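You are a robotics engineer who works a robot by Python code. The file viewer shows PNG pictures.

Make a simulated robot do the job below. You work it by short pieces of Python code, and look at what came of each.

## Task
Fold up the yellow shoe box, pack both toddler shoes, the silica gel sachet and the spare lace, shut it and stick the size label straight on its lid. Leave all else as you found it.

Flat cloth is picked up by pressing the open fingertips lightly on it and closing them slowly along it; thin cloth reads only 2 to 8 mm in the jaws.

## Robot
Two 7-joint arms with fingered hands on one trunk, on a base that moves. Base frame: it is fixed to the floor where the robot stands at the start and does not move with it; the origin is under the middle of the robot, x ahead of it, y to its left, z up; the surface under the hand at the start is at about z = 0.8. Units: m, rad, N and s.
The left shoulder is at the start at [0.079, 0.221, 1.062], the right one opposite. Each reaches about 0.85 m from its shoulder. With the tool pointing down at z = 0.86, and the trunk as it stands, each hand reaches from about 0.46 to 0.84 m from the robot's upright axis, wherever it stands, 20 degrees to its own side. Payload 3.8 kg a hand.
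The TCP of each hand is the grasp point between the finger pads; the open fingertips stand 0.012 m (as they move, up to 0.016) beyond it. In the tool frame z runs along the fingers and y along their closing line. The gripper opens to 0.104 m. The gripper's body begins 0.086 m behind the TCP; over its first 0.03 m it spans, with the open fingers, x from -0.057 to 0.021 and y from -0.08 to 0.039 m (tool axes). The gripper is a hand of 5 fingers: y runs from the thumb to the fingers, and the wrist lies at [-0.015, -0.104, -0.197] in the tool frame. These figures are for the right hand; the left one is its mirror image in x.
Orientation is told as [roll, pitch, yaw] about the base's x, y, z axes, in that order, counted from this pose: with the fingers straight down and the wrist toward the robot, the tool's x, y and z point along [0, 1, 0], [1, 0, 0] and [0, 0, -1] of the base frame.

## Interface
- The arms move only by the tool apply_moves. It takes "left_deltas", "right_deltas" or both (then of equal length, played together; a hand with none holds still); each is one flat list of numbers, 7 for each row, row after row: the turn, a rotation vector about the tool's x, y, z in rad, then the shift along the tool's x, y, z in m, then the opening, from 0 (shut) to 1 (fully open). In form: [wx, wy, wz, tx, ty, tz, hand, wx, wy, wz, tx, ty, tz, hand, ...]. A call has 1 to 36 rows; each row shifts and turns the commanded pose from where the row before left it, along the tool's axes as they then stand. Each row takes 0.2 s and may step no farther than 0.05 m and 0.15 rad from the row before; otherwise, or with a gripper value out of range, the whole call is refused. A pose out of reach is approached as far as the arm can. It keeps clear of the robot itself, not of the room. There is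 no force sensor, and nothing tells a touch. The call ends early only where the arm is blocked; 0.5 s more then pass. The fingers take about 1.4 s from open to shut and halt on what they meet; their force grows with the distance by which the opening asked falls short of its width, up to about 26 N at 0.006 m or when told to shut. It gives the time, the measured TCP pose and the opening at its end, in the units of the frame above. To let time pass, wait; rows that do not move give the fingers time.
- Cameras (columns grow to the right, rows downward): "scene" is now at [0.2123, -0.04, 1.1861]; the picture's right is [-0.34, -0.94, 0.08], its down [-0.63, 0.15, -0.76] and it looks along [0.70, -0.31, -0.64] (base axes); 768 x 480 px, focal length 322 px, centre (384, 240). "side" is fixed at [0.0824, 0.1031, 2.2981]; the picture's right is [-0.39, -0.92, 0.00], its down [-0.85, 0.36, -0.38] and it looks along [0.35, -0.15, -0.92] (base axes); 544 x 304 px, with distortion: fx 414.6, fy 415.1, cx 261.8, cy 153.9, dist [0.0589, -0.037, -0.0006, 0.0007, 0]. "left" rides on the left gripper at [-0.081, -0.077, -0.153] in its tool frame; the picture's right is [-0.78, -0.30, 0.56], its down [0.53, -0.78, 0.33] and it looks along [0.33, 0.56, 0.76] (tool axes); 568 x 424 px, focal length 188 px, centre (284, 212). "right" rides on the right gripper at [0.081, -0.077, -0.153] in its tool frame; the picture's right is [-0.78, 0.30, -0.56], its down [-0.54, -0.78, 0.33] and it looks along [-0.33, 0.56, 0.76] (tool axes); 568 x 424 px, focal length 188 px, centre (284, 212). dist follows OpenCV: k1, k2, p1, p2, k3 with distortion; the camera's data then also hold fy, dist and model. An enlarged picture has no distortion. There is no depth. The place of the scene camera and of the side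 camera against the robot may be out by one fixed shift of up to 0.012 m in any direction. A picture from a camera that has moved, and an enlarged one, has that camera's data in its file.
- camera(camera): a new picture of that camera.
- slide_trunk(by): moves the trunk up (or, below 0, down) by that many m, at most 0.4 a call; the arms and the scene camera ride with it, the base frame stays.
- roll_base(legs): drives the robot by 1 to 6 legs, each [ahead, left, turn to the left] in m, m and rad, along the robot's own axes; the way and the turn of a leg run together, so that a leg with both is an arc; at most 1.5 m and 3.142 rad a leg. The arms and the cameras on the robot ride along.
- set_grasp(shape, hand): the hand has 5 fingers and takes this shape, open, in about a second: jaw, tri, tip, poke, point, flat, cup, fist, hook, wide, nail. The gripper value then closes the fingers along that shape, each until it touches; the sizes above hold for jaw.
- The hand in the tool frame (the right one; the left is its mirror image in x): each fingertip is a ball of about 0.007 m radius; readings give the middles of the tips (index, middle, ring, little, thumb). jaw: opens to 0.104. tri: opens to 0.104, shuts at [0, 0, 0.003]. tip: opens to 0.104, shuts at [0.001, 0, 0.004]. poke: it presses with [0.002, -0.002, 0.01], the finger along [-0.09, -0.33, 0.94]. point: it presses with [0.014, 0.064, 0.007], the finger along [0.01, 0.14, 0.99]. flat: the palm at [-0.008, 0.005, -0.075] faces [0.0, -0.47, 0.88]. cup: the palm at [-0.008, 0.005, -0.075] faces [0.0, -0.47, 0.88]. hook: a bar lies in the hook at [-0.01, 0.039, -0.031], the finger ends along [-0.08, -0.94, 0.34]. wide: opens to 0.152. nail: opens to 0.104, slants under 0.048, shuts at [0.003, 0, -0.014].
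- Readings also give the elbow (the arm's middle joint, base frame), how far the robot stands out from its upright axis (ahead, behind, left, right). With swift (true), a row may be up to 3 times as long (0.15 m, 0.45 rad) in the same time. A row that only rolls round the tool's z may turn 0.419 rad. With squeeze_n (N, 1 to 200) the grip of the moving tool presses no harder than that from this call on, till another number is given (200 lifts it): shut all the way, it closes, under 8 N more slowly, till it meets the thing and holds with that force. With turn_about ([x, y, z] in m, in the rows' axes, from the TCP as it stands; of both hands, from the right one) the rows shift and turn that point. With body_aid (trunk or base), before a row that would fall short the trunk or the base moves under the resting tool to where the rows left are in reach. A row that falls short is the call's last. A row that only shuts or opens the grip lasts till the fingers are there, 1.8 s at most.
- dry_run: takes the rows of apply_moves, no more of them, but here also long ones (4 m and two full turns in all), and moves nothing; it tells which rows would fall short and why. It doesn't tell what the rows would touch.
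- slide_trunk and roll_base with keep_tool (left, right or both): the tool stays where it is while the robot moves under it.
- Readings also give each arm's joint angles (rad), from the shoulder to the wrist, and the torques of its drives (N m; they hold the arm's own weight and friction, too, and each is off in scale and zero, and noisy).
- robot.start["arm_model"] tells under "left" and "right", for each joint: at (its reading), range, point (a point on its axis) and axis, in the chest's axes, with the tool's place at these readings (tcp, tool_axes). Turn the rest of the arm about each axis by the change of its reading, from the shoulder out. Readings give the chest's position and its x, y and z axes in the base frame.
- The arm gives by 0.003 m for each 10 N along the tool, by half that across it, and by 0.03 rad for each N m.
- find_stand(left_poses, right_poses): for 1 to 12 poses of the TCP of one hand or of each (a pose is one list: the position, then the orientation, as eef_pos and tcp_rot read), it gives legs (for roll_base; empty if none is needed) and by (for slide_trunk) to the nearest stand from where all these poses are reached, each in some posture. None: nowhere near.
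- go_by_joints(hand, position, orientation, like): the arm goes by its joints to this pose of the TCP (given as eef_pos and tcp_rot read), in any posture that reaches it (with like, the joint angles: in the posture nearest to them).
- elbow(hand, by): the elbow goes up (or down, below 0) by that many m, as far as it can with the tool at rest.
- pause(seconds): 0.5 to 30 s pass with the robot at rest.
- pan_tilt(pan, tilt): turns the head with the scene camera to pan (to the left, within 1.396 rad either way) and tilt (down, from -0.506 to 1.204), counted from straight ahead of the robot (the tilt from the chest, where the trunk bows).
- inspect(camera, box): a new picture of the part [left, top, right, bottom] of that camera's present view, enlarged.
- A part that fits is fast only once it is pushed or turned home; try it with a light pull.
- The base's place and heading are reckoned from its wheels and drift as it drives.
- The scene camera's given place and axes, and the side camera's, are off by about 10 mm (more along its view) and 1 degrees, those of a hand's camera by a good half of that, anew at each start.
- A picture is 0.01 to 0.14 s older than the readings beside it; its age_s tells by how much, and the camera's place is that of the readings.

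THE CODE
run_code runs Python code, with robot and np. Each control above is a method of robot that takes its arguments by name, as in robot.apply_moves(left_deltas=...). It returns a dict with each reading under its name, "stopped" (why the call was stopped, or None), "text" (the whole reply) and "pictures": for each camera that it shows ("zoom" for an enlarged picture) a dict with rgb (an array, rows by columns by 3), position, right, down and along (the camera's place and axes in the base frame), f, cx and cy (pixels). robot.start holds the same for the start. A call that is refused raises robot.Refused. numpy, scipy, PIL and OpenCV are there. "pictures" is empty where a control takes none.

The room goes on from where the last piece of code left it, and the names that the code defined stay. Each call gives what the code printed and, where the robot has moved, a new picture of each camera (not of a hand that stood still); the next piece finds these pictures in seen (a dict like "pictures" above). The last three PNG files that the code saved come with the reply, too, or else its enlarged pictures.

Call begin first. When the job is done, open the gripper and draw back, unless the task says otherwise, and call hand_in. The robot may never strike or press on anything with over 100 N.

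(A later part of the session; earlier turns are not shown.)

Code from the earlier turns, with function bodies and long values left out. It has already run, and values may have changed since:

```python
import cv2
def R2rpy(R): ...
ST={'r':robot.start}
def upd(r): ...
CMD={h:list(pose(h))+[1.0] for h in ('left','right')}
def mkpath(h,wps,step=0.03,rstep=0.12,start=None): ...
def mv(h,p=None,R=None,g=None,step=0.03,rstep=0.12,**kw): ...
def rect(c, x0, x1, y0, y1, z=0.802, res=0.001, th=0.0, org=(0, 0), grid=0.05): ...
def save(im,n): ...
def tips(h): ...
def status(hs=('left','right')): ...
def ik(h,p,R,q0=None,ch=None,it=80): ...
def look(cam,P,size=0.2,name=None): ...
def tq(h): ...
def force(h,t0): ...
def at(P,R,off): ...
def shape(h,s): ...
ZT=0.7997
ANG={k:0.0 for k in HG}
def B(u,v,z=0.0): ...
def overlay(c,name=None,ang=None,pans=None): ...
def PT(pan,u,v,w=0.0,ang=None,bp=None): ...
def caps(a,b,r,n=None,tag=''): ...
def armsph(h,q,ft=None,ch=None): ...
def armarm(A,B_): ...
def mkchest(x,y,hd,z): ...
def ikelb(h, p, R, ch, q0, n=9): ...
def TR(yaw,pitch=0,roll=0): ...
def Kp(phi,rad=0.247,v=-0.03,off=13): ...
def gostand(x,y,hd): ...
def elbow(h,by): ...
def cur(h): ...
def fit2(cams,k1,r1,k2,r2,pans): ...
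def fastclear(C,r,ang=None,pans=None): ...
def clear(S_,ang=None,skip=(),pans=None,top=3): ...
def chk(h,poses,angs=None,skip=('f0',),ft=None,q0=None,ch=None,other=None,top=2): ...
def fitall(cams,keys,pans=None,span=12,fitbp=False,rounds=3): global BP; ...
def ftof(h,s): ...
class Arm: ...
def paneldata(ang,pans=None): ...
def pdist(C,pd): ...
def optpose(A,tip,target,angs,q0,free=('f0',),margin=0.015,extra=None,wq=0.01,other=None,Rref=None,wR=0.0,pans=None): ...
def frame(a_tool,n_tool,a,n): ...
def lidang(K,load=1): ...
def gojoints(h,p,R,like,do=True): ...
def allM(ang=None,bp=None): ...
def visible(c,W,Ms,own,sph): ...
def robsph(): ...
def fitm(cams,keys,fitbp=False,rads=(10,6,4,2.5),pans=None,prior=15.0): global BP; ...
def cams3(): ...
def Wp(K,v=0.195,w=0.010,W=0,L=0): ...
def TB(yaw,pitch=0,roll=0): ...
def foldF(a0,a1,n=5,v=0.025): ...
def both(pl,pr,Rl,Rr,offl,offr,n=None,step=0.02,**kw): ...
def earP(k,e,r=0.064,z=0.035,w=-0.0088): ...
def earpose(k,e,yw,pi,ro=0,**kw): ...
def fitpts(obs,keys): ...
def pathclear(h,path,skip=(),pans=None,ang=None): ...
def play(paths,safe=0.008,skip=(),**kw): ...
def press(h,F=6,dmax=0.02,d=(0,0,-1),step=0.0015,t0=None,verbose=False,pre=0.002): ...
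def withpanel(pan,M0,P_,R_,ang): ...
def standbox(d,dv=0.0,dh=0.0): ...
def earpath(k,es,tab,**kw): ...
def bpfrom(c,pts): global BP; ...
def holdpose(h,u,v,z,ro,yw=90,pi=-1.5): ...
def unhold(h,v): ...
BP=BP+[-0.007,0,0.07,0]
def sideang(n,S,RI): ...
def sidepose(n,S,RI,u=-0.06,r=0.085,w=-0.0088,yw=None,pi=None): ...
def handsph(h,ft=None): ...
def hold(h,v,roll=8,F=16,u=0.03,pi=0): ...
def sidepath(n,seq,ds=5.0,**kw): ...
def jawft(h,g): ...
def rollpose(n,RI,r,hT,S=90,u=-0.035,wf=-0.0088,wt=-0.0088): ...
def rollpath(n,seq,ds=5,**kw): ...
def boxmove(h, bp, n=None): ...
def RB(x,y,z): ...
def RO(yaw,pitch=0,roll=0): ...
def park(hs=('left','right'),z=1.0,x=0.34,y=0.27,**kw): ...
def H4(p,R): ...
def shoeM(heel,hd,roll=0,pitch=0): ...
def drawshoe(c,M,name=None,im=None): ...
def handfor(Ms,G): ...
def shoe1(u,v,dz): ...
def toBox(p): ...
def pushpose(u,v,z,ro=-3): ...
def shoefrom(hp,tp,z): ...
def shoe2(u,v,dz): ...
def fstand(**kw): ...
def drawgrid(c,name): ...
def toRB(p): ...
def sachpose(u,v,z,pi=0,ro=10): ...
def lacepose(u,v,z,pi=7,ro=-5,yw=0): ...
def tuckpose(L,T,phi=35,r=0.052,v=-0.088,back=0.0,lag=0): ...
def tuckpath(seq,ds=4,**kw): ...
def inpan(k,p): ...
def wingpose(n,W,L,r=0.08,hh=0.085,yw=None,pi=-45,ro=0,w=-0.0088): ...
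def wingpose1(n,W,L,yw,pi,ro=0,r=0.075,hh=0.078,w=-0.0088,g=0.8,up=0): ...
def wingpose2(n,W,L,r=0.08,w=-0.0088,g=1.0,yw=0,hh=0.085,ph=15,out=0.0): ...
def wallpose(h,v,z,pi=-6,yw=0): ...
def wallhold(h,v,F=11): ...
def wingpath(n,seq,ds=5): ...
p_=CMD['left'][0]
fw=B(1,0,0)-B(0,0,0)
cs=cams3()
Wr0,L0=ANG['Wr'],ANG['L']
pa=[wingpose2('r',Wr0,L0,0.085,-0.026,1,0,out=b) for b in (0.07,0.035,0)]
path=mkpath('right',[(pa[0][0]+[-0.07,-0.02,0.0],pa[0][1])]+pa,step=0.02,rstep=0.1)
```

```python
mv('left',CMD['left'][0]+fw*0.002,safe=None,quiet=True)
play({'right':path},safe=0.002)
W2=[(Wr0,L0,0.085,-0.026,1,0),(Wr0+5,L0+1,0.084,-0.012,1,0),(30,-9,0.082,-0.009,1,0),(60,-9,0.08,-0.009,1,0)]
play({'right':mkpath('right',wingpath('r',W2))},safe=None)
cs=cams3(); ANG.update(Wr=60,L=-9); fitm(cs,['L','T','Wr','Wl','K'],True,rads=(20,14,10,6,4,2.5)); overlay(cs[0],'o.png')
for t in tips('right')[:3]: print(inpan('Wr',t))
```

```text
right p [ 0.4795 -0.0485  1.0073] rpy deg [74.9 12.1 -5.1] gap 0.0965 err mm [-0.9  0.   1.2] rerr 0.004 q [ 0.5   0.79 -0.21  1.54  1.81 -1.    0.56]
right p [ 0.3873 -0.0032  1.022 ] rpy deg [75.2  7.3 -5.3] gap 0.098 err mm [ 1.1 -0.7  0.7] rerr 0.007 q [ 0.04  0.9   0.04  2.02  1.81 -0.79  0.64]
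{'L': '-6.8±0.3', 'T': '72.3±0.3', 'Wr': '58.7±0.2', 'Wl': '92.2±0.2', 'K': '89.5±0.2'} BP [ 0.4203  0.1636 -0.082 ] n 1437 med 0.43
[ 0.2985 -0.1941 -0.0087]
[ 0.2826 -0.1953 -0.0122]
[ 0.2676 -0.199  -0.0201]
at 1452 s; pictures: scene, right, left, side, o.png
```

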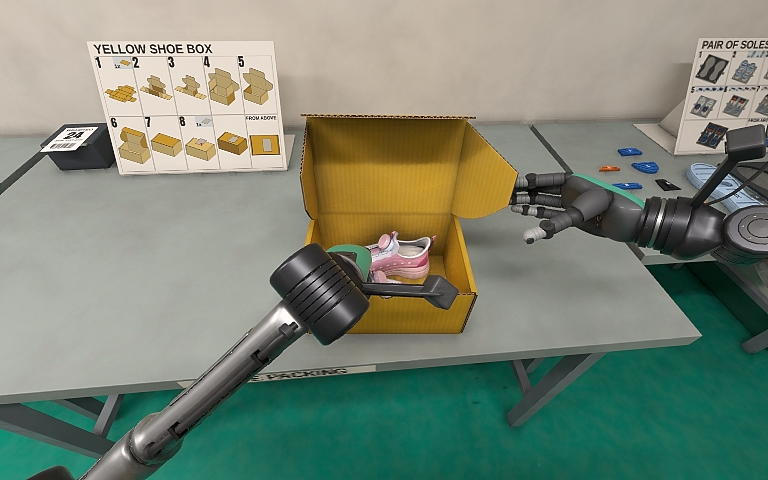

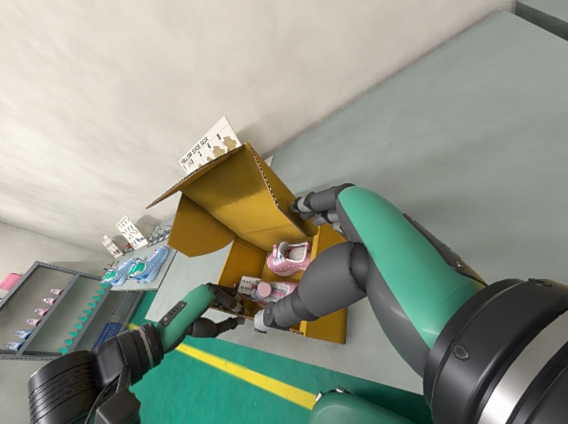

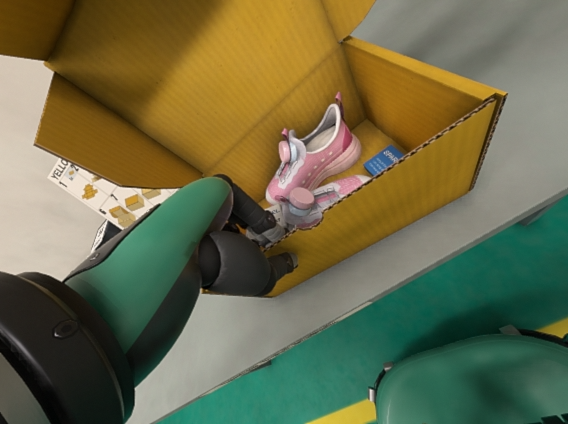

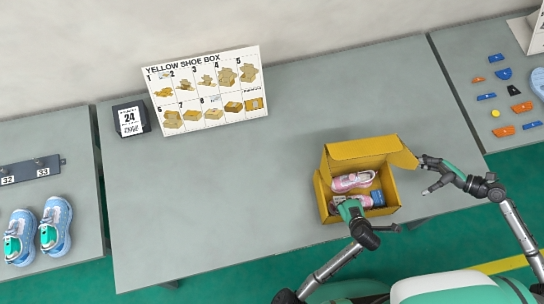

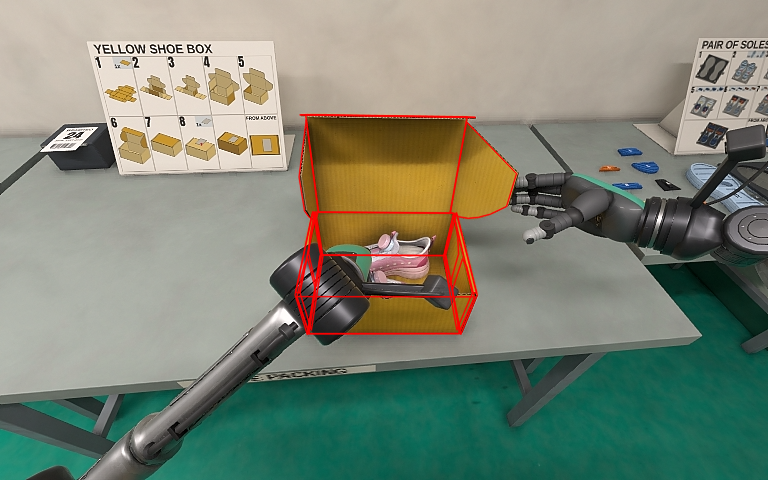

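```python
W2=[(60,-9,0.08,-0.009,1,0),(90,-10,0.077,-0.009,1,0),(118,-13,0.074,-0.009,1,8),(128,-15,0.072,-0.009,1,12)]
wp=wingpath('r',W2,4)
for w_ in (wp[-8],wp[-1]): chk('right',[w_[:2]],skip=('f0','f1','f2','f3'),other=cur('left'))
play({'right':mkpath('right',wp)},safe=None); upd(robot.pause(seconds=1.0))
cs=cams3(); ANG.update(Wr=124,L=-16); fitm(cs,['L','T','Wr','Wl','K'],True,rads=(14,10,6,4,2.5))
play({'right':mkpath('right',wingpath('r',[(128,-15,0.072,-0.009,1,12),(75,-14,0.075,-0.012,1,0)],6))},safe=None); upd(robot.pause(seconds=1.5))
cs=cams3(); ANG.update(Wr=88,L=-14); fitm(cs,['L','T','Wr','Wl','K','F'],True,rads=(14,10,6,4,2.5)); overlay(cs[0],'o.png')
```

```text
0 e0 [ 0.1   0.96 -0.14  2.16  1.53 -0.62  0.98] [('palm/Wr', 17), ('th0/Wr', 71)] ('th/cam', 73)
0 e0 [ 0.25  0.88 -0.32  2.22  1.   -0.64  1.53] [('palm/Wr', 0), ('th0/Wr', 61)] ('th/cam', 73)
right p [0.4079 0.0933 1.0302] rpy deg [ 75.2  11.7 -17. ] gap 0.0959 err mm [-0.7  0.2  0.5] rerr 0.009 q [ 0.21  0.8  -0.27  2.23  0.99 -0.7   1.48]
{'L': '-16.1±0.3', 'T': '72.5±0.2', 'Wr': '126.4±0.2', 'Wl': '92.9±0.2', 'K': '90.3±0.2'} BP [ 0.4201  0.1632 -0.0792] n 1286 med 0.4
right p [0.3903 0.0149 1.0295] rpy deg [75.1 11.2 -4.5] gap 0.0981 err mm [0.4 1.1 0.1] rerr 0.002 q [ 0.12  0.98 -0.07  2.03  1.8  -0.76  0.76]
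{'L': '-14.8±0.4', 'T': '71.6±0.2', 'Wr': '93.7±0.2', 'Wl': '92.6±0.2', 'K': '89.7±0.2', 'F': '87.6±0.1'} BP [ 0.4202  0.1632 -0.0851] n 1412 med 0.41
at 1464 s; pictures: scene, right, side, o.png
```

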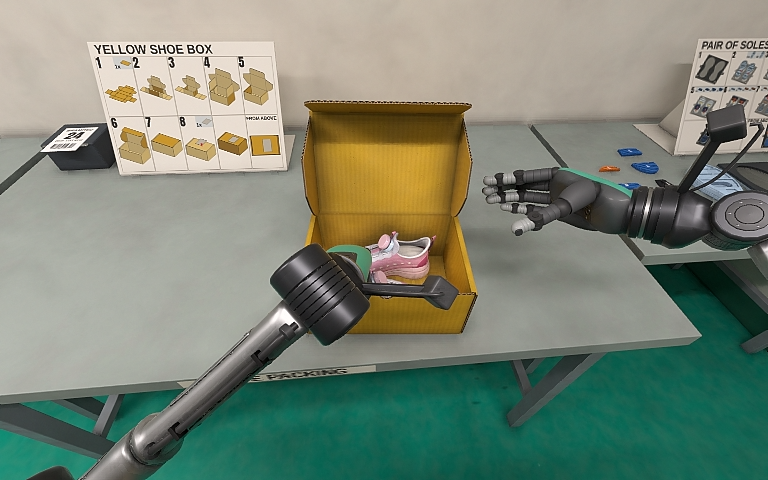

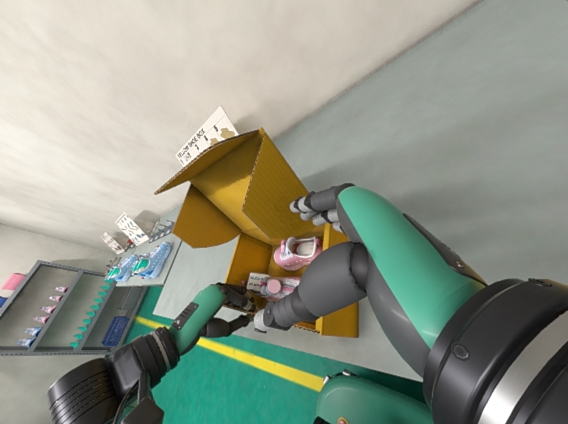

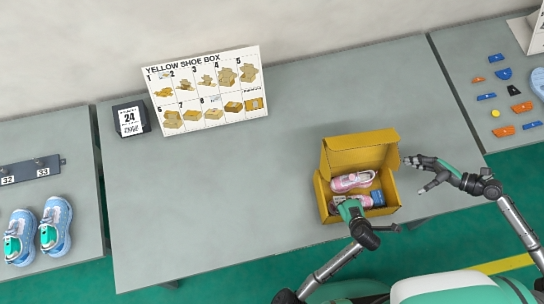

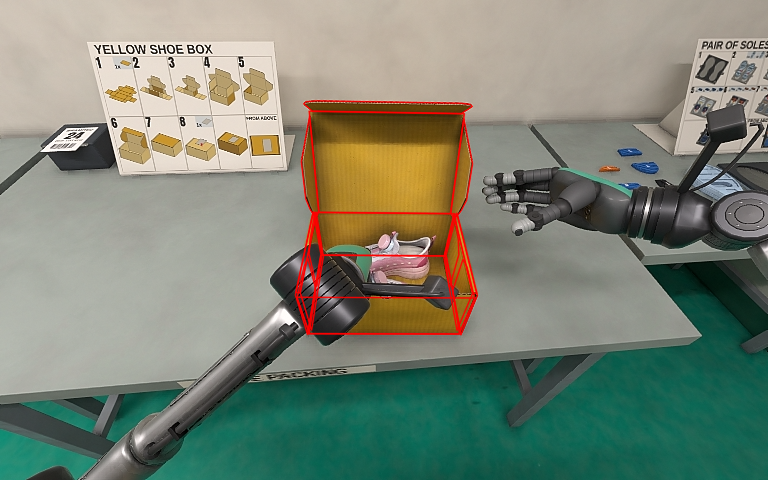

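```python
zl=look('left',B(-0.02,-0.09,0.02),0.16,'a.png')
im=rect(zl,-0.08,0.04,-0.13,-0.05,z=ZT+0.014,res=0.0002,th=BP[2],org=BP[:2],grid=0.01); save(im,'b.png')
zs=look('scene',PT('Wr',0.30,-0.20),0.2); overlay(zs,'c.png')
```

```text
at 1464 s; pictures: a.png, b.png, c.png
```

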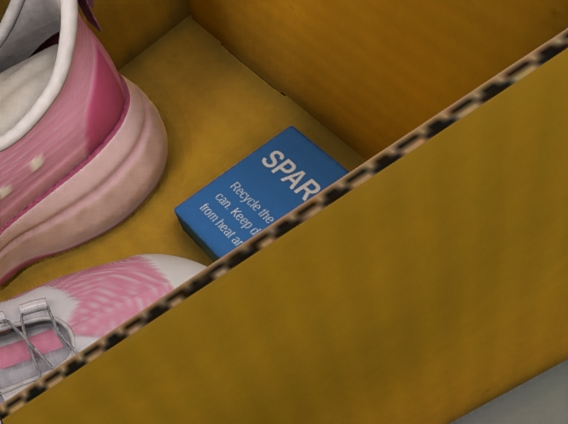

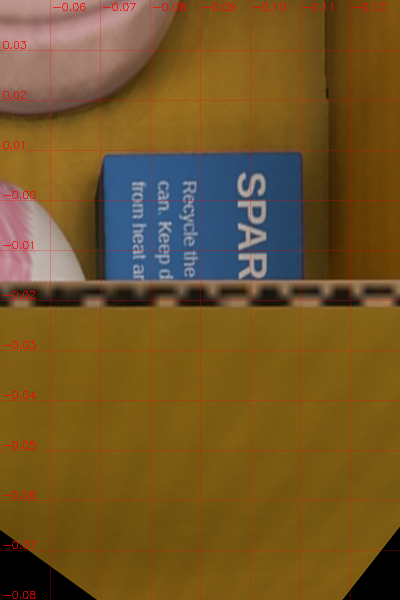

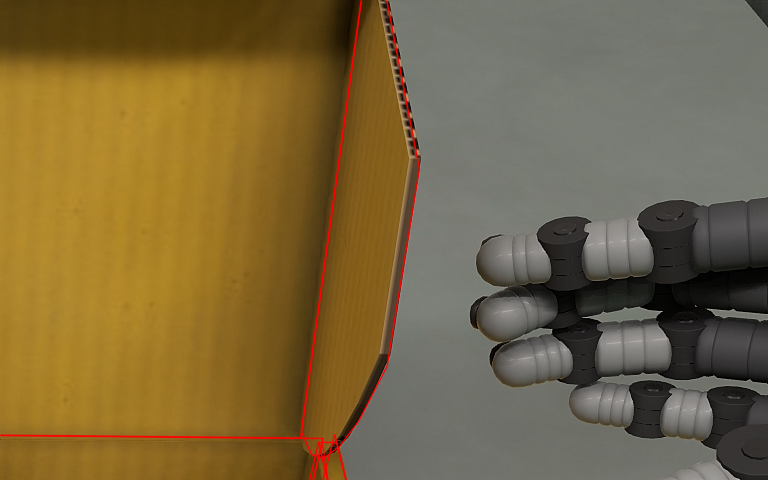

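```python
mv('left',CMD['left'][0]+[0,0,0.008]-fw*0.002,safe=None,quiet=True); mv('left',g=0.28,safe=None,quiet=True); upd(robot.pause(seconds=0.6))
p_=CMD['left'][0]
play({'left':mkpath('left',[(p_+[0,0,0.07],TB(-2,-6),None,0.015),(B(-0.085,0.07,0.18),TB(-55,-3)),(B(-0.09,0.15,0.19),TB(-70,-5)),(B(-0.03,0.27,0.19),TB(-75,-10))],step=0.025)},safe=0.002)
play({'right':mkpath('right',[(CMD['right'][0]+[-0.04,-0.03,0],None)])})
shape('right','point'); shape('left','point')
cs=cams3(); fitm(cs,['L','T','Wr','Wl','K','F'],True,rads=(14,10,6,4,2.5))
PTr=np.array([0.0138,0.062,0.001])
def nudge(W,r,w,yw=-5,pi=-35): R=TB(yw,pi); return at(PT('Wr',0.2016+0.10,-(0.1175+r),w,{'Wr':W}),R,PTr),R
chk('right',[nudge(94,r,0.018) for r in (0.14,0.11,0.093)]+[nudge(94,0.093,0.0085)],skip=(),top=3,q0=[0.3,0.6,-0.4,2.3,0.3,-1.3,0.8])
```

```text
left p [0.4153 0.4348 0.9896] rpy deg [ -0.3  -9.9 -80. ] gap 0.0295 err mm [ 2.1  0.  -0.1] rerr 0.007 q [ 0.49  0.72  0.06  1.79  1.54 -1.72 -0.88]
right p [ 0.3474 -0.0155  1.0312] rpy deg [75.1 11.3 -4.6] gap 0.0981 err mm [-2.5  0.7  1.8] rerr 0.002 q [-0.19  0.98  0.24  2.12  1.9  -0.82  0.68]
{'L': '-14.6±0.3', 'T': '72.1±0.2', 'Wr': '93.1±0.2', 'Wl': '92.9±0.2', 'K': '89.2±0.1', 'F': '90.5±0.1'} BP [ 0.4194  0.164  -0.0834] n 2055 med 0.04
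0 e30 [ 0.35  0.48 -0.82  2.48 -0.53 -1.58  0.9 ] [('f0/Wr', 27), ('th/Wr', 56), ('f1/Wr', 59)] 
1 e7 [ 0.34  0.55 -0.75  2.48 -0.44 -1.49  0.92] [('f0/Wr', 13), ('th/Wr', 38), ('f1/Wr', 44)] 
2 e0 [ 0.34  0.57 -0.72  2.46 -0.4  -1.45  0.92] [('f0/Wr', 9), ('th/Wr', 27), ('f1/Wr', 32)] 
3 e0 [ 0.32  0.6  -0.69  2.47 -0.38 -1.44  0.93] [('f0/Wr', -1), ('th/Wr', 22), ('f1/Wr', 34)]
at 1477 s; pictures: scene, right, left, side
```

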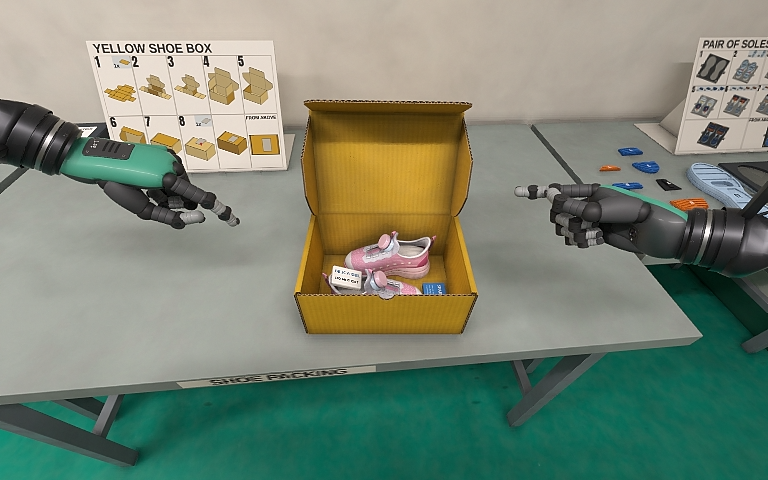

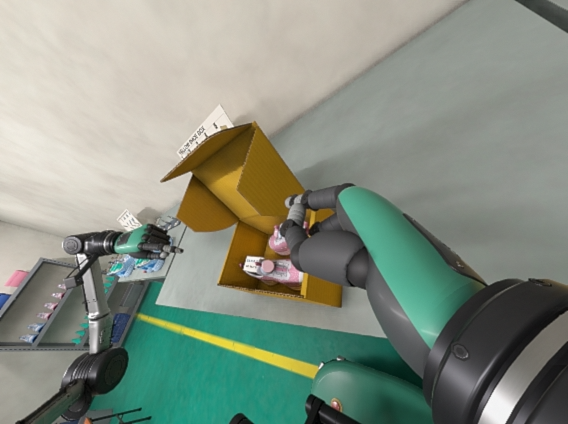

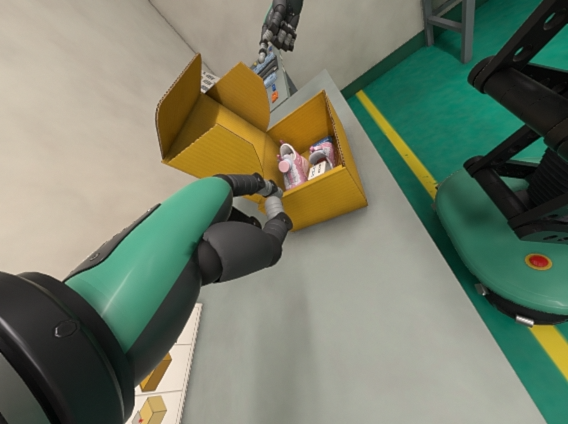

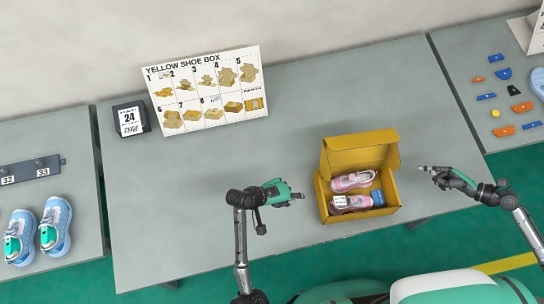

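```python
def lidpose(L,T,pi=None,g=None,r=0.058,d=0.045,v=0.0,wt=-0.0088,wf=-0.0088,yw=0):
    a={'L':L,'T':T}; Tt=PT('T',0.371+r,v,wt,a); Ff=PT('L',0.371-d,v,wf,a); dv=Ff-Tt; dist=np.linalg.norm(dv)
    if pi is None: pi=-np.degrees(np.arcsin(dv[2]/dist))+0.7
    if g is None: g=float(np.clip((dist-0.015)/0.104,0,1))
    R=TB(yw,pi); return at(Tt,R,jawft('right',g)[4]),R,g
LS=[(-15,72,-18,1.0),(10,76,-10,1.0),(30,78,-5,0.95),(45,82,None,None),(53,95,None,None),(58,109,None,None),(68,104,None,None)]
PTl=PTr*[-1,1,1]
def stoppose(w=-0.0088,v=0.03,z=0.098,yw=-80,pi=-15,ro=0,up=0): R=TB(yw,pi,ro); return at(PT('K',0.0865+z,v,w)+[0,0,up],R,PTl),R
for d,dv,dh in [(0.52,0.0,-15),(0.53,-0.04,-10),(0.55,0.0,-20)]:
    p=B(-d,dv); ch=mkchest(p[0],p[1],np.degrees(BP[2])+dh,1.19); print(d,dv,dh)
    chk('left',[stoppose()],[{'L':30}],skip=('f0',),top=2,q0=[0.9,0.5,-0.4,1.2,1.4,-1.4,-0.9],ch=ch)
    ql,e=ik('left',*stoppose(),[0.9,0.5,-0.4,1.2,1.4,-1.4,-0.9],ch); o=armsph('left',ql,None,ch)
    chk('right',[nudge(94,0.14,0.018)],skip=(),top=1,q0=[0.3,0.6,-0.4,2.3,0.3,-1.3,0.8],ch=ch)
    for x_ in LS:
        P_=lidpose(*x_); print(np.round(np.degrees(R2rpy(P_[1]))[1]),round(P_[2],2),end=' ')
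        chk('right',[P_[:2]],[{'L':x_[0],'T':x_[1]}],skip=(),top=3,q0=[0.6,0.6,-0.6,2.2,0.3,-1.4,0.8],ft=jawft('right',P_[2]),ch=ch,other=o)
```

```text
0.52 0.0 -15
0 e0 [ 0.7   0.64 -0.27  1.29  1.5  -1.34 -1.1 ] [('th0/L', -11), ('th/L', -11)] 
0 e0 [ 0.54  0.31 -0.92  2.32 -0.37 -1.44  0.81] [('f0/Wr', 30)] 
-18.0 1.0 0 e0 [ 1.47 -0.28 -0.8   0.99  0.26 -1.32  0.64] [('th/T', -2), ('th0/T', 25), ('th/L', 48)] ('th/palm', 143)
-10.0 1.0 0 e0 [ 1.32 -0.18 -0.83  1.38  0.3  -1.63  0.71] [('th/T', -2), ('th0/T', 40), ('th/L', 48)] ('f0/palm', 141)
-5.0 0.95 0 e0 [ 1.17 -0.12 -0.88  1.61  0.3  -1.77  0.77] [('th/T', -2), ('f0/L', 38), ('f1/L', 39)] ('f0/palm', 104)
0.0 0.72 0 e0 [ 1.04 -0.07 -0.92  1.73  0.3  -1.83  0.81] [('th/T', -2), ('f0/L', -2), ('f1/L', -1)] ('f0/f0', 102)
-16.0 0.65 0 e0 [ 0.87  0.05 -1.04  1.94  0.01 -1.66  0.87] [('th/T', -2), ('f0/L', -1), ('f1/L', -1)] ('f0/f0', 106)
-29.0 0.58 0 e0 [ 0.73  0.13 -1.13  2.02 -0.3  -1.46  0.94] [('th/T', -2), ('f0/L', -1), ('f1/L', 0)] ('f0/f0', 108)
-36.0 0.61 0 e0 [ 0.6   0.18 -1.18  2.04 -0.53 -1.32  1.01] [('th/T', -2), ('th/F', -1), ('f0/L', -1)] ('f0/f0', 112)
0.53 -0.04 -10
0 e0 [ 0.85  0.56 -0.33  1.09  1.49 -1.4  -1.23] [('th0/L', -11), ('th/L', -11)] 
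0 e0 [ 0.56  0.26 -0.96  2.28 -0.46 -1.52  0.85] [('f0/Wr', 30)] 
-18.0 1.0 0 e0 [ 1.5  -0.29 -0.79  0.92  0.22 -1.33  0.69] [('th/T', -2), ('th0/T', 25), ('th/L', 48)] ('th/palm', 143)
-10.0 1.0 0 e0 [ 1.33 -0.2  -0.83  1.32  0.26 -1.64  0.75] [('th/T', -2), ('th0/T', 40), ('th/L', 48)] ('f0/palm', 141)
-5.0 0.95 0 e0 [ 1.18 -0.14 -0.87  1.55  0.25 -1.78  0.81] [('th/T', -2), ('f0/L', 38), ('f1/L', 39)] ('f0/palm', 104)
0.0 0.72 0 e0 [ 1.05 -0.1  -0.92  1.67  0.25 -1.84  0.86] [('th/T', -2), ('f0/L', -2), ('f1/L', -1)] ('f0/f0', 102)
-16.0 0.65 0 e0 [ 0.89  0.01 -1.05  1.88 -0.04 -1.69  0.92] [('th/T', -2), ('f0/L', -1), ('f1/L', -1)] ('f0/f0', 106)
-29.0 0.58 0 e0 [ 0.76  0.08 -1.14  1.95 -0.35 -1.51  0.99] [('th/T', -2), ('f0/L', -1), ('f1/L', 0)] ('cam/elbow', 105)
-36.0 0.61 0 e0 [ 0.63  0.12 -1.19  1.97 -0.57 -1.39  1.06] [('th/T', -2), ('th/F', -1), ('f0/L', -1)] ('cam/elbow', 94)
0.55 0.0 -20
0 e0 [ 0.7   0.7  -0.22  1.21  1.53 -1.34 -1.15] [('th0/L', -11), ('th/L', -11)] 
0 e0 [ 0.63  0.21 -0.95  2.15 -0.31 -1.35  0.79] [('f0/Wr', 30)] 
-18.0 1.0 0 e7 [ 1.91 -0.37 -1.57  0.58  1.13 -0.93  0.79] [('th/T', -6), ('th0/T', 23), ('th/L', 51)] ('th/palm', 144)
-10.0 1.0 0 e0 [ 1.41 -0.34 -0.83  1.09  0.33 -1.47  0.65] [('th/T', -2), ('th0/T', 40), ('th/L', 48)] ('f0/palm', 141)
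-5.0 0.95 0 e0 [ 1.24 -0.25 -0.89  1.38  0.32 -1.64  0.71] [('th/T', -2), ('f0/L', 38), ('f1/L', 39)] ('f0/palm', 104)
0.0 0.72 0 e0 [ 1.11 -0.19 -0.94  1.51  0.32 -1.71  0.75] [('f0/L', -2), ('th/T', -2), ('f1/L', -2)] ('f0/f0', 102)
-16.0 0.65 0 e0 [ 0.93 -0.06 -1.06  1.76  0.05 -1.54  0.83] [('th/T', -2), ('f0/L', -1), ('f1/L', -1)] ('f0/f0', 106)
-29.0 0.58 0 e0 [ 0.8   0.02 -1.14  1.85 -0.24 -1.35  0.92] [('th/T', -2), ('f0/L', -1), ('f1/L', 0)] ('f0/f0', 108)
-36.0 0.61 0 e0 [ 0.67  0.08 -1.19  1.89 -0.46 -1.23  1.  ] [('th/T', -2), ('th/F', -1), ('f0/L', -1)] ('f0/f0', 112)
at 1477 s; pictures: none, as the robot has not moved
```

```python
standbox(0.54,0.04)
cs=cams3(); fitm(cs,['L','T','Wr','Wl','K','F'],True,rads=(14,10,6,4,2.5))
path=mkpath('right',[nudge(94,0.15,0.02,yw=25),nudge(94,0.135,0.02),nudge(94,0.092,0.02)],step=0.02)
print(pathclear('right',path,())); chk('right',[(x[0],x[1]) for x in path[::4]+path[-1:]])
play({'right':path},safe=0.004)
zs=look('scene',PT('Wr',0.30,-0.21),0.16); overlay(zs,'c.png')
```

```text
base [-0.1163  0.2528 -0.0889] None
{'L': '-14.5±0.3', 'T': '72.2±0.2', 'Wr': '93.4±0.3', 'Wl': '93.0±0.2', 'K': '89.3±0.2', 'F': '89.8±0.1'} BP [ 0.4202  0.1638 -0.0812] n 2000 med 0.03
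((np.float64(0.01000527477851133), np.str_('f0'), 20), [54, 51, 48, 45, 42, 40, 38, 37, 36, 36, 36, 37, 39, 35, 33, 30, 28, 26, 16, 10, 10])
0 e0 [-0.16  1.01  0.22  2.14  1.84 -0.79  0.65] [('th/Wr', 93), ('f2/Sr', 107)] 
1 e0 [-0.13  1.13  0.16  2.24  1.52 -0.66  0.61] [('th/Wr', 82), ('f1/Wr', 96)] 
2 e0 [-0.04  1.2   0.03  2.35  1.02 -0.59  0.7 ] [('th/Wr', 75), ('f1/Wr', 84)] 
3 e0 [ 0.07  1.11 -0.16  2.43  0.5  -0.67  0.64] [('th/Wr', 72), ('f1/Wr', 76)] 
4 e2 [ 0.25  0.66 -0.48  2.48 -0.15 -1.27  0.81] [('th/Wr', 64), ('f1/Wr', 72)] 
5 e0 [ 0.36  0.54 -0.55  2.32 -0.27 -1.3   0.84] [('th/Wr', 27), ('f1/Wr', 31)] 
6 e0 [ 0.36  0.54 -0.55  2.32 -0.27 -1.3   0.84] [('th/Wr', 27), ('f1/Wr', 31)] 
right p [0.384  0.0667 1.0012] rpy deg [ -0.1 -34.8  -9.6] gap 0.0 err mm [-2.4  0.9  0.1] rerr 0.003 q [ 0.33  0.51 -0.52  2.33 -0.28 -1.3   0.8 ]
at 1484 s; pictures: scene, right, left, side, c.png
```

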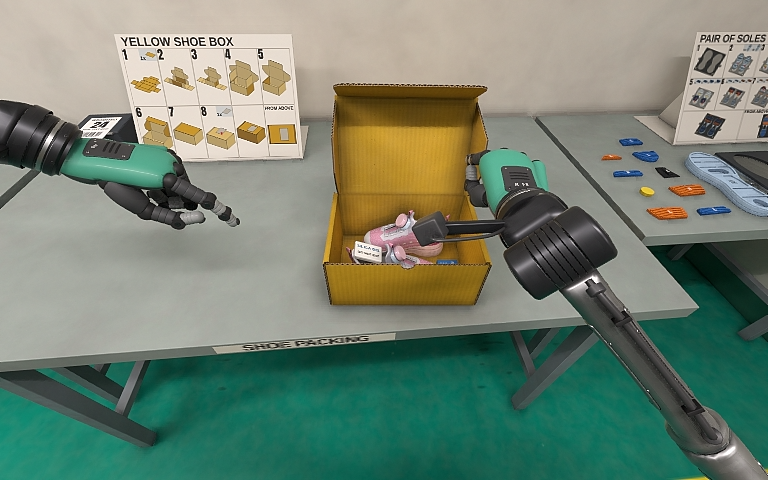

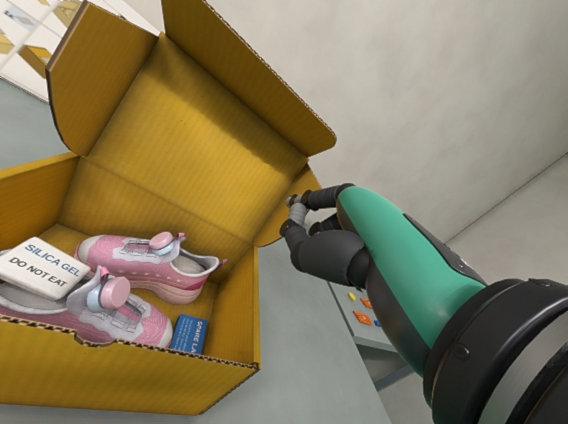

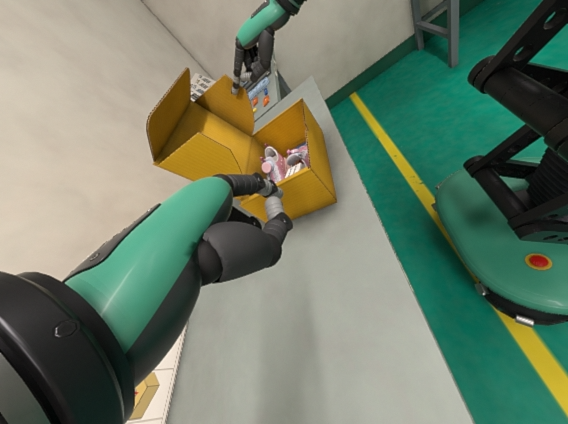

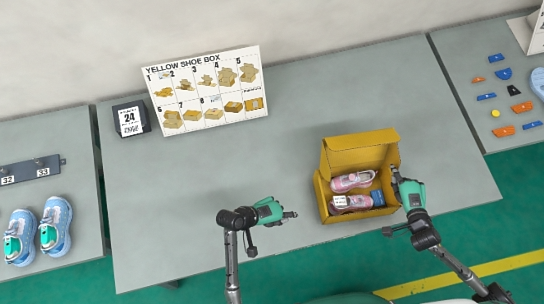

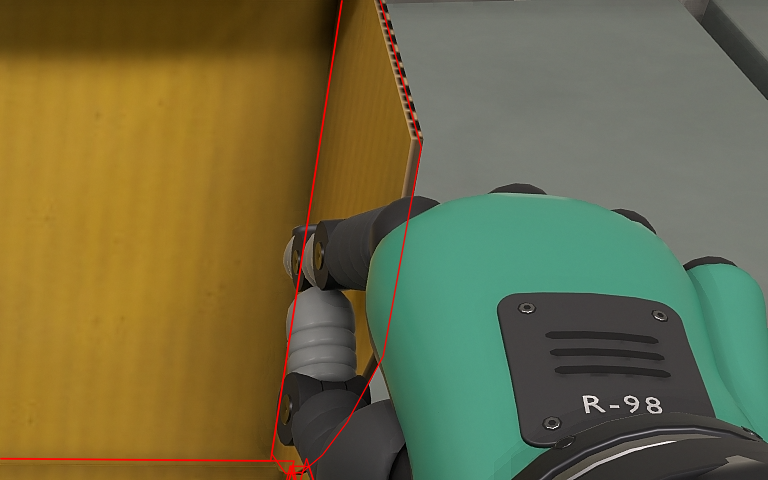

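```python
Pw=PT('Wr',0.30,-0.21)
g0=cv2.cvtColor(np.ascontiguousarray(zs['rgb']),cv2.COLOR_RGB2GRAY); tpl=g0[95:160,395:445]
def wshift():
    z=look('scene',Pw,0.16); g=cv2.cvtColor(np.ascontiguousarray(z['rgb']),cv2.COLOR_RGB2GRAY)
    m=cv2.matchTemplate(g[70:190,360:520],tpl,cv2.TM_CCOEFF_NORMED); y,x=np.unravel_index(m.argmax(),m.shape)
    P=PT('Wr',0.327,-0.223); sc=((P-z['position'])@z['along'])/z['f']
    return (x+360-395)*sc*1000,(y+70-95)*sc*1000,round(float(m.max()),2)
p0_=CMD['right'][0].copy(); out=B(0,-1,0)-B(0,0,0)
for d in np.arange(0.007,0.0215,0.0015):
    mv('right',p0_+out*d,safe=None,quiet=True); s=wshift(); print(round(d,4),np.round(s,2))
    if s[0]>4.6: break
mv('right',p0_,safe=None,quiet=True); upd(robot.pause(seconds=1.0)); print(np.round(wshift(),2))
cs=cams3(); fitm(cs,['L','T','Wr','Wl','K','F'],True,rads=(6,4,2.5))
```

```text
0.007 [-0.24  0.    0.99]
0.0085 [-0.24  0.    0.99]
0.01 [-0.24  0.    0.94]
0.0115 [0.24 0.   0.99]
0.013 [1.91 0.   0.9 ]
0.0145 [2.86 0.24 0.86]
0.016 [4.77 0.24 0.77]
[4.77 0.24 0.77]
{'L': '-14.3±0.3', 'T': '72.5±0.2', 'Wr': '89.8±0.4', 'Wl': '92.0±0.1', 'K': '88.9±0.1', 'F': '90.0±0.1'} BP [ 0.4197  0.164  -0.086 ] n 1880 med 0.19
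at 1490 s; pictures: scene, side, 2059_zoom.png, 2063_zoom.png, 2068_zoom.png
```

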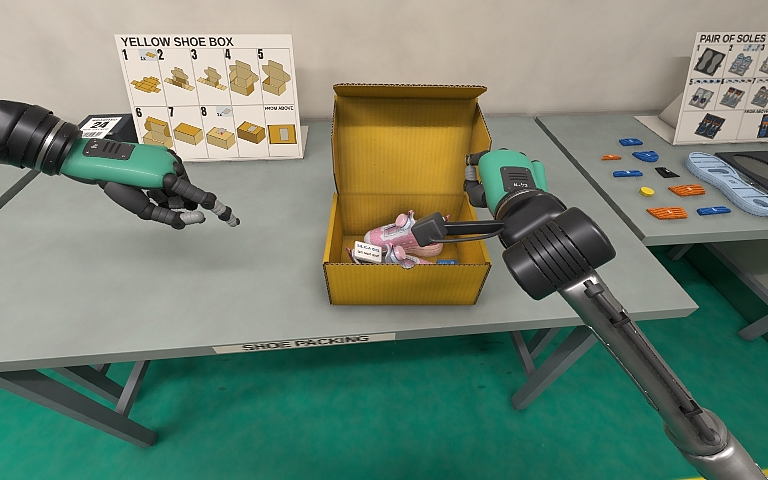

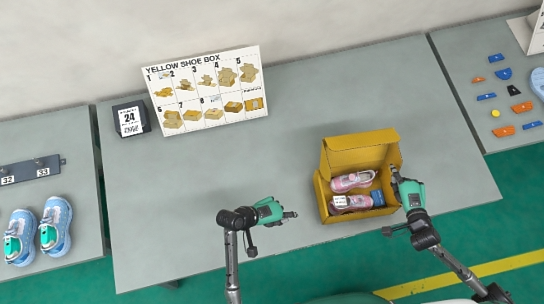

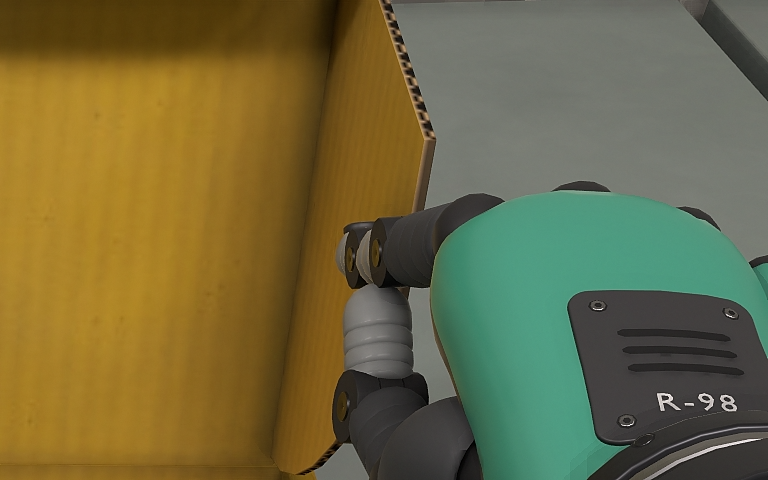

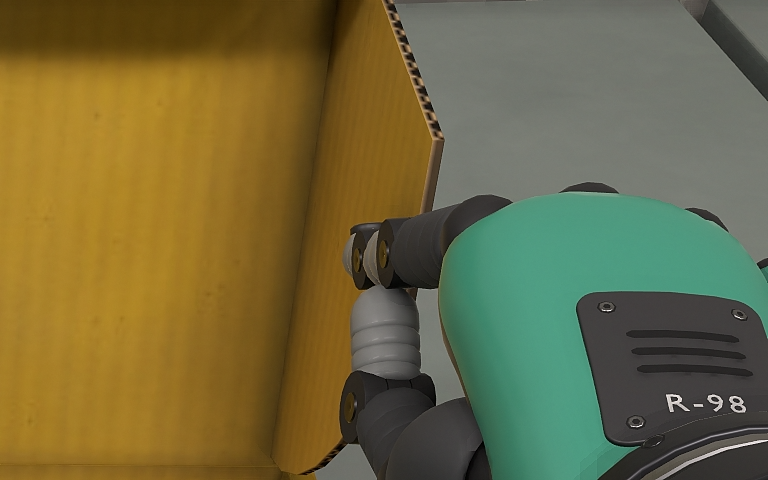

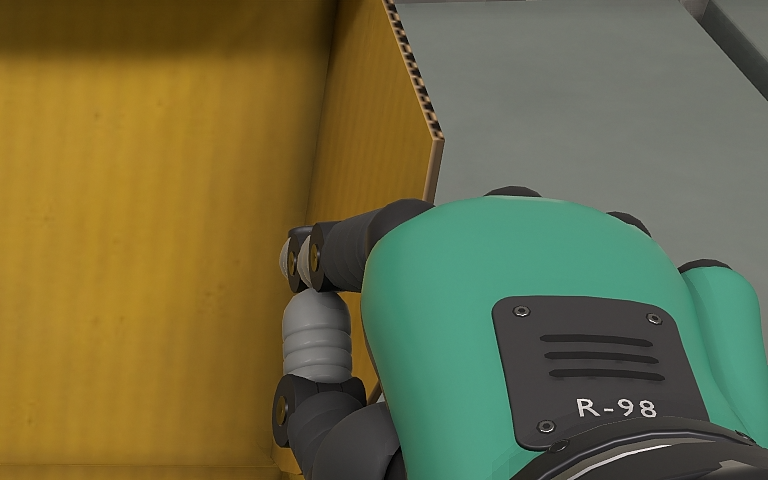

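```python
play({'right':mkpath('right',[nudge(91,0.14,0.022),(CMD['right'][0]+[-0.045,0.02,0.04],TB(0,-28))],step=0.02)},safe=0.004)
shape('right','jaw'); print(clear(cur('right')))
L0,T0=ANG['L'],ANG['T']
pA_,RA_,g_=lidpose(L0,T0,-25,1.0,wt=-0.022)
path=mkpath('right',[(B(-0.06,-0.03,0.33),TB(0,-30)),(B(-0.02,-0.01,0.385),TB(0,-30)),(pA_+[0,0,0.015],RA_),(pA_,RA_)],step=0.02)
print(pathclear('right',path,())); chk('right',[(x[0],x[1]) for x in path[::3]+path[-1:]],skip=())
```

```text
right p [0.3389 0.0868 1.0422] rpy deg [ -0.5 -28.2  -4.7] gap 0.0 err mm [-2.5  1.   1.1] rerr 0.008 q [ 0.42  0.47 -0.48  2.48 -0.06 -1.57  0.65]
[('f2/Wr', 34), ('f1/Wr', 37), ('f0/Wr', 49)]
((np.float64(0.011454178527239655), np.str_('th'), 19), [35, 45, 59, 67, 67, 70, 68, 70, 76, 84, 77, 74, 74, 56, 39, 23, 13, 14, 24, 11])
0 e0 [ 0.48  0.42 -0.51  2.46 -0.07 -1.61  0.64] [('f2/Wr', 35), ('f1/Wr', 41)] 
1 e0 [ 0.67  0.31 -0.57  2.4  -0.08 -1.75  0.62] [('f1/T', 67), ('f2/T', 69)] 
2 e0 [ 0.84  0.2  -0.59  2.3  -0.08 -1.84  0.59] [('f1/T', 69), ('f0/T', 71)] 
3 e0 [ 1.    0.11 -0.57  2.13 -0.05 -1.84  0.56] [('f1/T', 85), ('f0/T', 85)] 
4 e0 [ 1.05  0.09 -0.54  1.92 -0.02 -1.71  0.54] [('th/T', 74), ('f0/T', 75)] 
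5 e0 [ 1.13  0.05 -0.52  1.67  0.01 -1.57  0.52] [('th/T', 24), ('th0/T', 68)] 
6 e0 [ 1.24 -0.   -0.51  1.37  0.03 -1.43  0.5 ] [('th/T', 24), ('th0/T', 49)] 
7 e0 [ 1.2   0.01 -0.51  1.39  0.02 -1.41  0.51] [('th/T', 11), ('th0/T', 34)]
at 1493 s; pictures: scene, right, side
```

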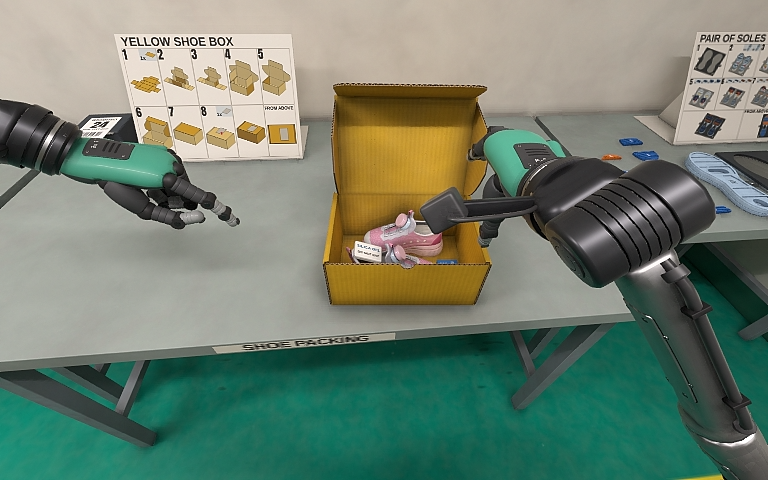

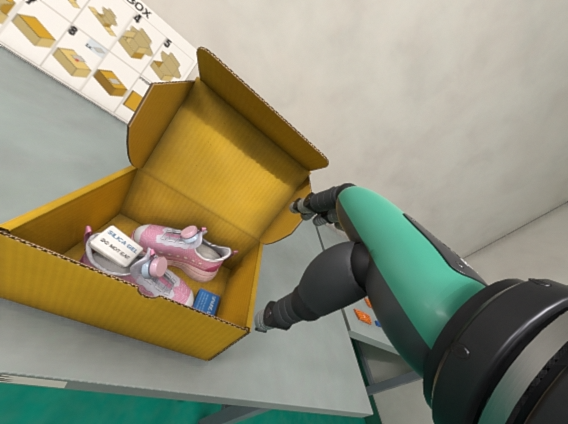

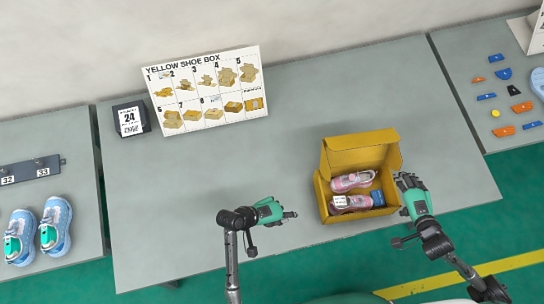

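```python
play({'right':path},safe=0.006)
def lidpath(seq,ds=3,**kw):
    out=[]
    for a,b in zip(seq[:-1],seq[1:]):
        a=np.array(a,float);b=np.array(b,float); m=max(1,int(np.ceil(np.abs(b[:2]-a[:2]).max()/ds)))
        for t in np.linspace(0,1,m+1)[1:]: out.append(lidpose(*(a+(b-a)*t),**kw))
    return out
tR=tq('right')
play({'right':mkpath('right',[lidpose(L0,T0,-25,1.0)]+lidpath([(L0,T0,-25,1.0),(0,74,-19,1.0),(15,76,-14,1.0)]),step=0.008)},safe=None); print(force('right',tR))
cs=cams3(); ANG.update(L=13,T=78); fitm(cs,['L','T','Wr','Wl','K','F'],True,rads=(20,14,10,6,4,2.5)); overlay(cs[2],'o.png')
print(inpan('T',tips('right')[4]))
```

```text
right p [0.5665 0.152  1.1581] rpy deg [ -0.2 -25.2  -4.8] gap 0.0972 err mm [-2.6  1.2  2.1] rerr 0.005 q [ 1.32  0.18 -0.75  1.41  0.23 -1.4   0.7 ]
right p [0.4641 0.1593 1.1059] rpy deg [  0.2 -13.9  -5.1] gap 0.0923 err mm [-2.6 -0.3  0.5] rerr 0.004 q [ 1.17  0.26 -0.74  1.77  0.32 -1.72  0.77]
[-0.3808  0.7977  2.9525]
{'L': '6.8±0.3', 'T': '83.0±0.2', 'Wr': '90.7±0.2', 'Wl': '92.7±0.2', 'K': '91.3±0.2', 'F': '90.3±0.1'} BP [ 0.4195  0.1639 -0.0833] n 1635 med 0.05
[ 0.4381  0.0006 -0.0089]
at 1505 s; pictures: scene, right, side, o.png
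```

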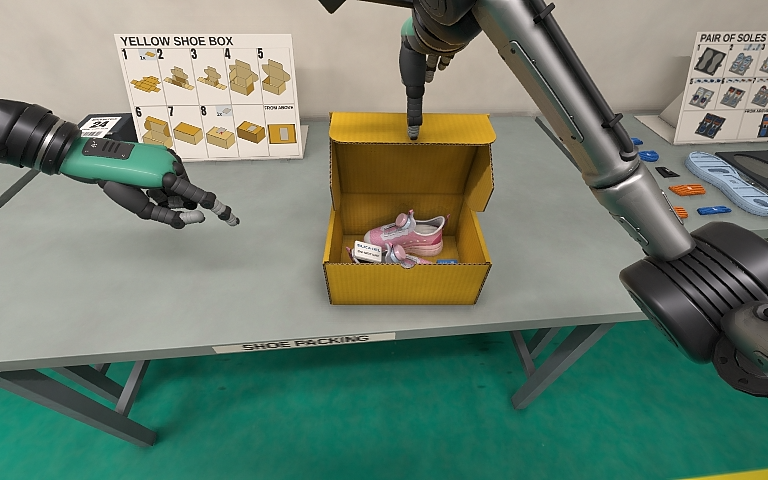

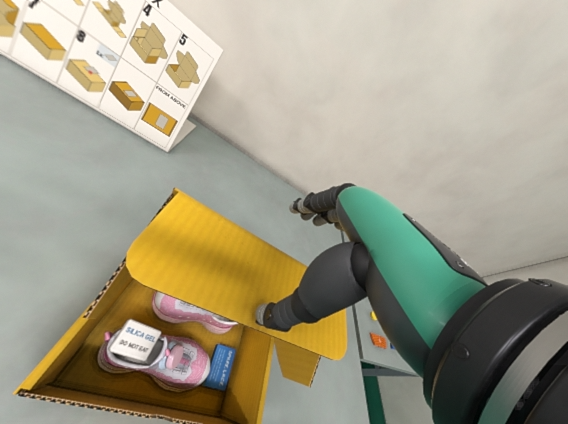

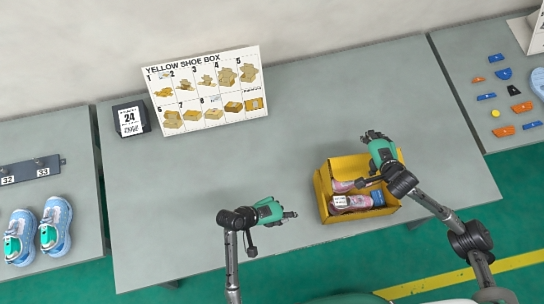

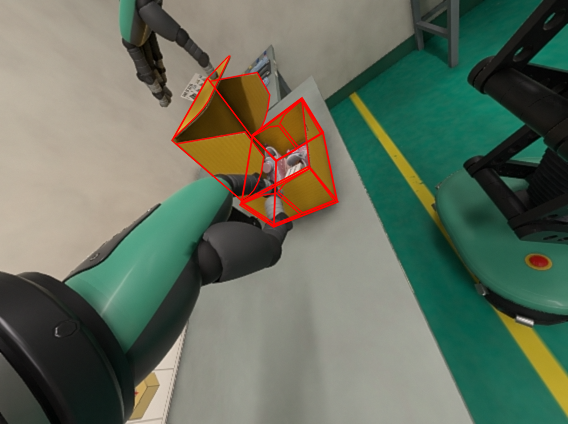

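```python
play({'right':mkpath('right',lidpath([(15,76,-14,1.0),(-12,72,-20,1.0)])+[lidpose(-12,72,-20,1.0,wt=-0.025)],step=0.008)},safe=None); upd(robot.pause(seconds=0.8))
cs=cams3(); ANG.update(L=-10,T=74); fitm(cs,['L','T','Wr','Wl','K','F'],True,rads=(20,14,10,6,4,2.5))
def lidposeF(L,pi,d=0.025,wf=-0.0088,g=1.0,v=0.0,up=0):
    R=TB(0,pi); ft=jawft('right',g); return at(PT('L',0.371-d,v-0.0025,wf,{'L':L})+[0,0,up],R,(ft[0]+ft[1])/2),R,g
L0,T0=ANG['L'],ANG['T']
chk('right',[lidposeF(L0,-8,0.02,-0.02,up=up)[:2] for up in (0.07,0.05,0.03,0.015,0)],skip=(),top=3)
FS=[(L0,-8,0.02,-0.012),(5,-8,0.022,-0.011),(20,-8,0.026,-0.0095),(35,-8,0.032,-0.009),(48,-10,0.04,-0.009)]
chk('right',[lidposeF(*x)[:2] for x in FS],[{'L':x[0]} for x in FS],skip=(),top=4)
```

```text
right p [0.548  0.1543 1.1553] rpy deg [ -0.2 -19.6  -4.5] gap 0.1011 err mm [-2.7  1.7  1.1] rerr 0.008 q [ 1.35  0.17 -0.74  1.42  0.31 -1.5   0.68]
{'L': '1.5±0.4', 'T': '63.4±0.2', 'Wr': '90.1±0.3', 'Wl': '92.7±0.2', 'K': '91.1±0.2', 'F': '89.7±0.2'} BP [ 0.4195  0.164  -0.0835] n 1375 med 0.04
0 e0 [ 1.26  0.21 -0.7   1.68  0.42 -1.82  0.73] [('th/T', 11), ('th0/T', 45), ('f0/T', 46)] 
1 e0 [ 1.22  0.23 -0.72  1.7   0.4  -1.8   0.75] [('th/T', 14), ('f0/L', 28), ('f0/T', 28)] 
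2 e0 [ 1.18  0.24 -0.73  1.72  0.38 -1.77  0.76] [('f0/L', 13), ('f0/T', 13), ('f1/L', 15)] 
3 e0 [ 1.14  0.25 -0.75  1.73  0.37 -1.74  0.77] [('f1/L', 8), ('f1/T', 8), ('f0/L', 8)] 
4 e0 [ 1.11  0.27 -0.76  1.74  0.36 -1.72  0.78] [('f1/L', 0), ('f1/T', 0), ('f0/L', 3)] 
0 e0 [ 1.1   0.27 -0.76  1.78  0.36 -1.74  0.79] [('f1/L', -6), ('f1/T', -6), ('f0/L', -5), ('f0/T', -5)] 
1 e0 [ 1.08  0.28 -0.76  1.82  0.35 -1.75  0.8 ] [('f1/L', -6), ('f1/T', -6), ('f0/T', -5), ('f0/L', -5)] 
2 e0 [ 1.02  0.32 -0.77  1.97  0.34 -1.82  0.86] [('f1/L', -3), ('f1/T', -3), ('f0/L', -1), ('f0/T', 0)] 
3 e0 [ 0.94  0.36 -0.8   2.09  0.31 -1.85  0.91] [('f0/L', -1), ('f1/L', 0), ('f2/L', 1), ('f1/T', 4)] 
4 e0 [ 0.86  0.41 -0.86  2.17  0.23 -1.8   0.96] [('th/T', -4), ('f0/L', -1), ('f1/L', 0), ('f2/L', 2)]
at 1513 s; pictures: scene, right, side
```

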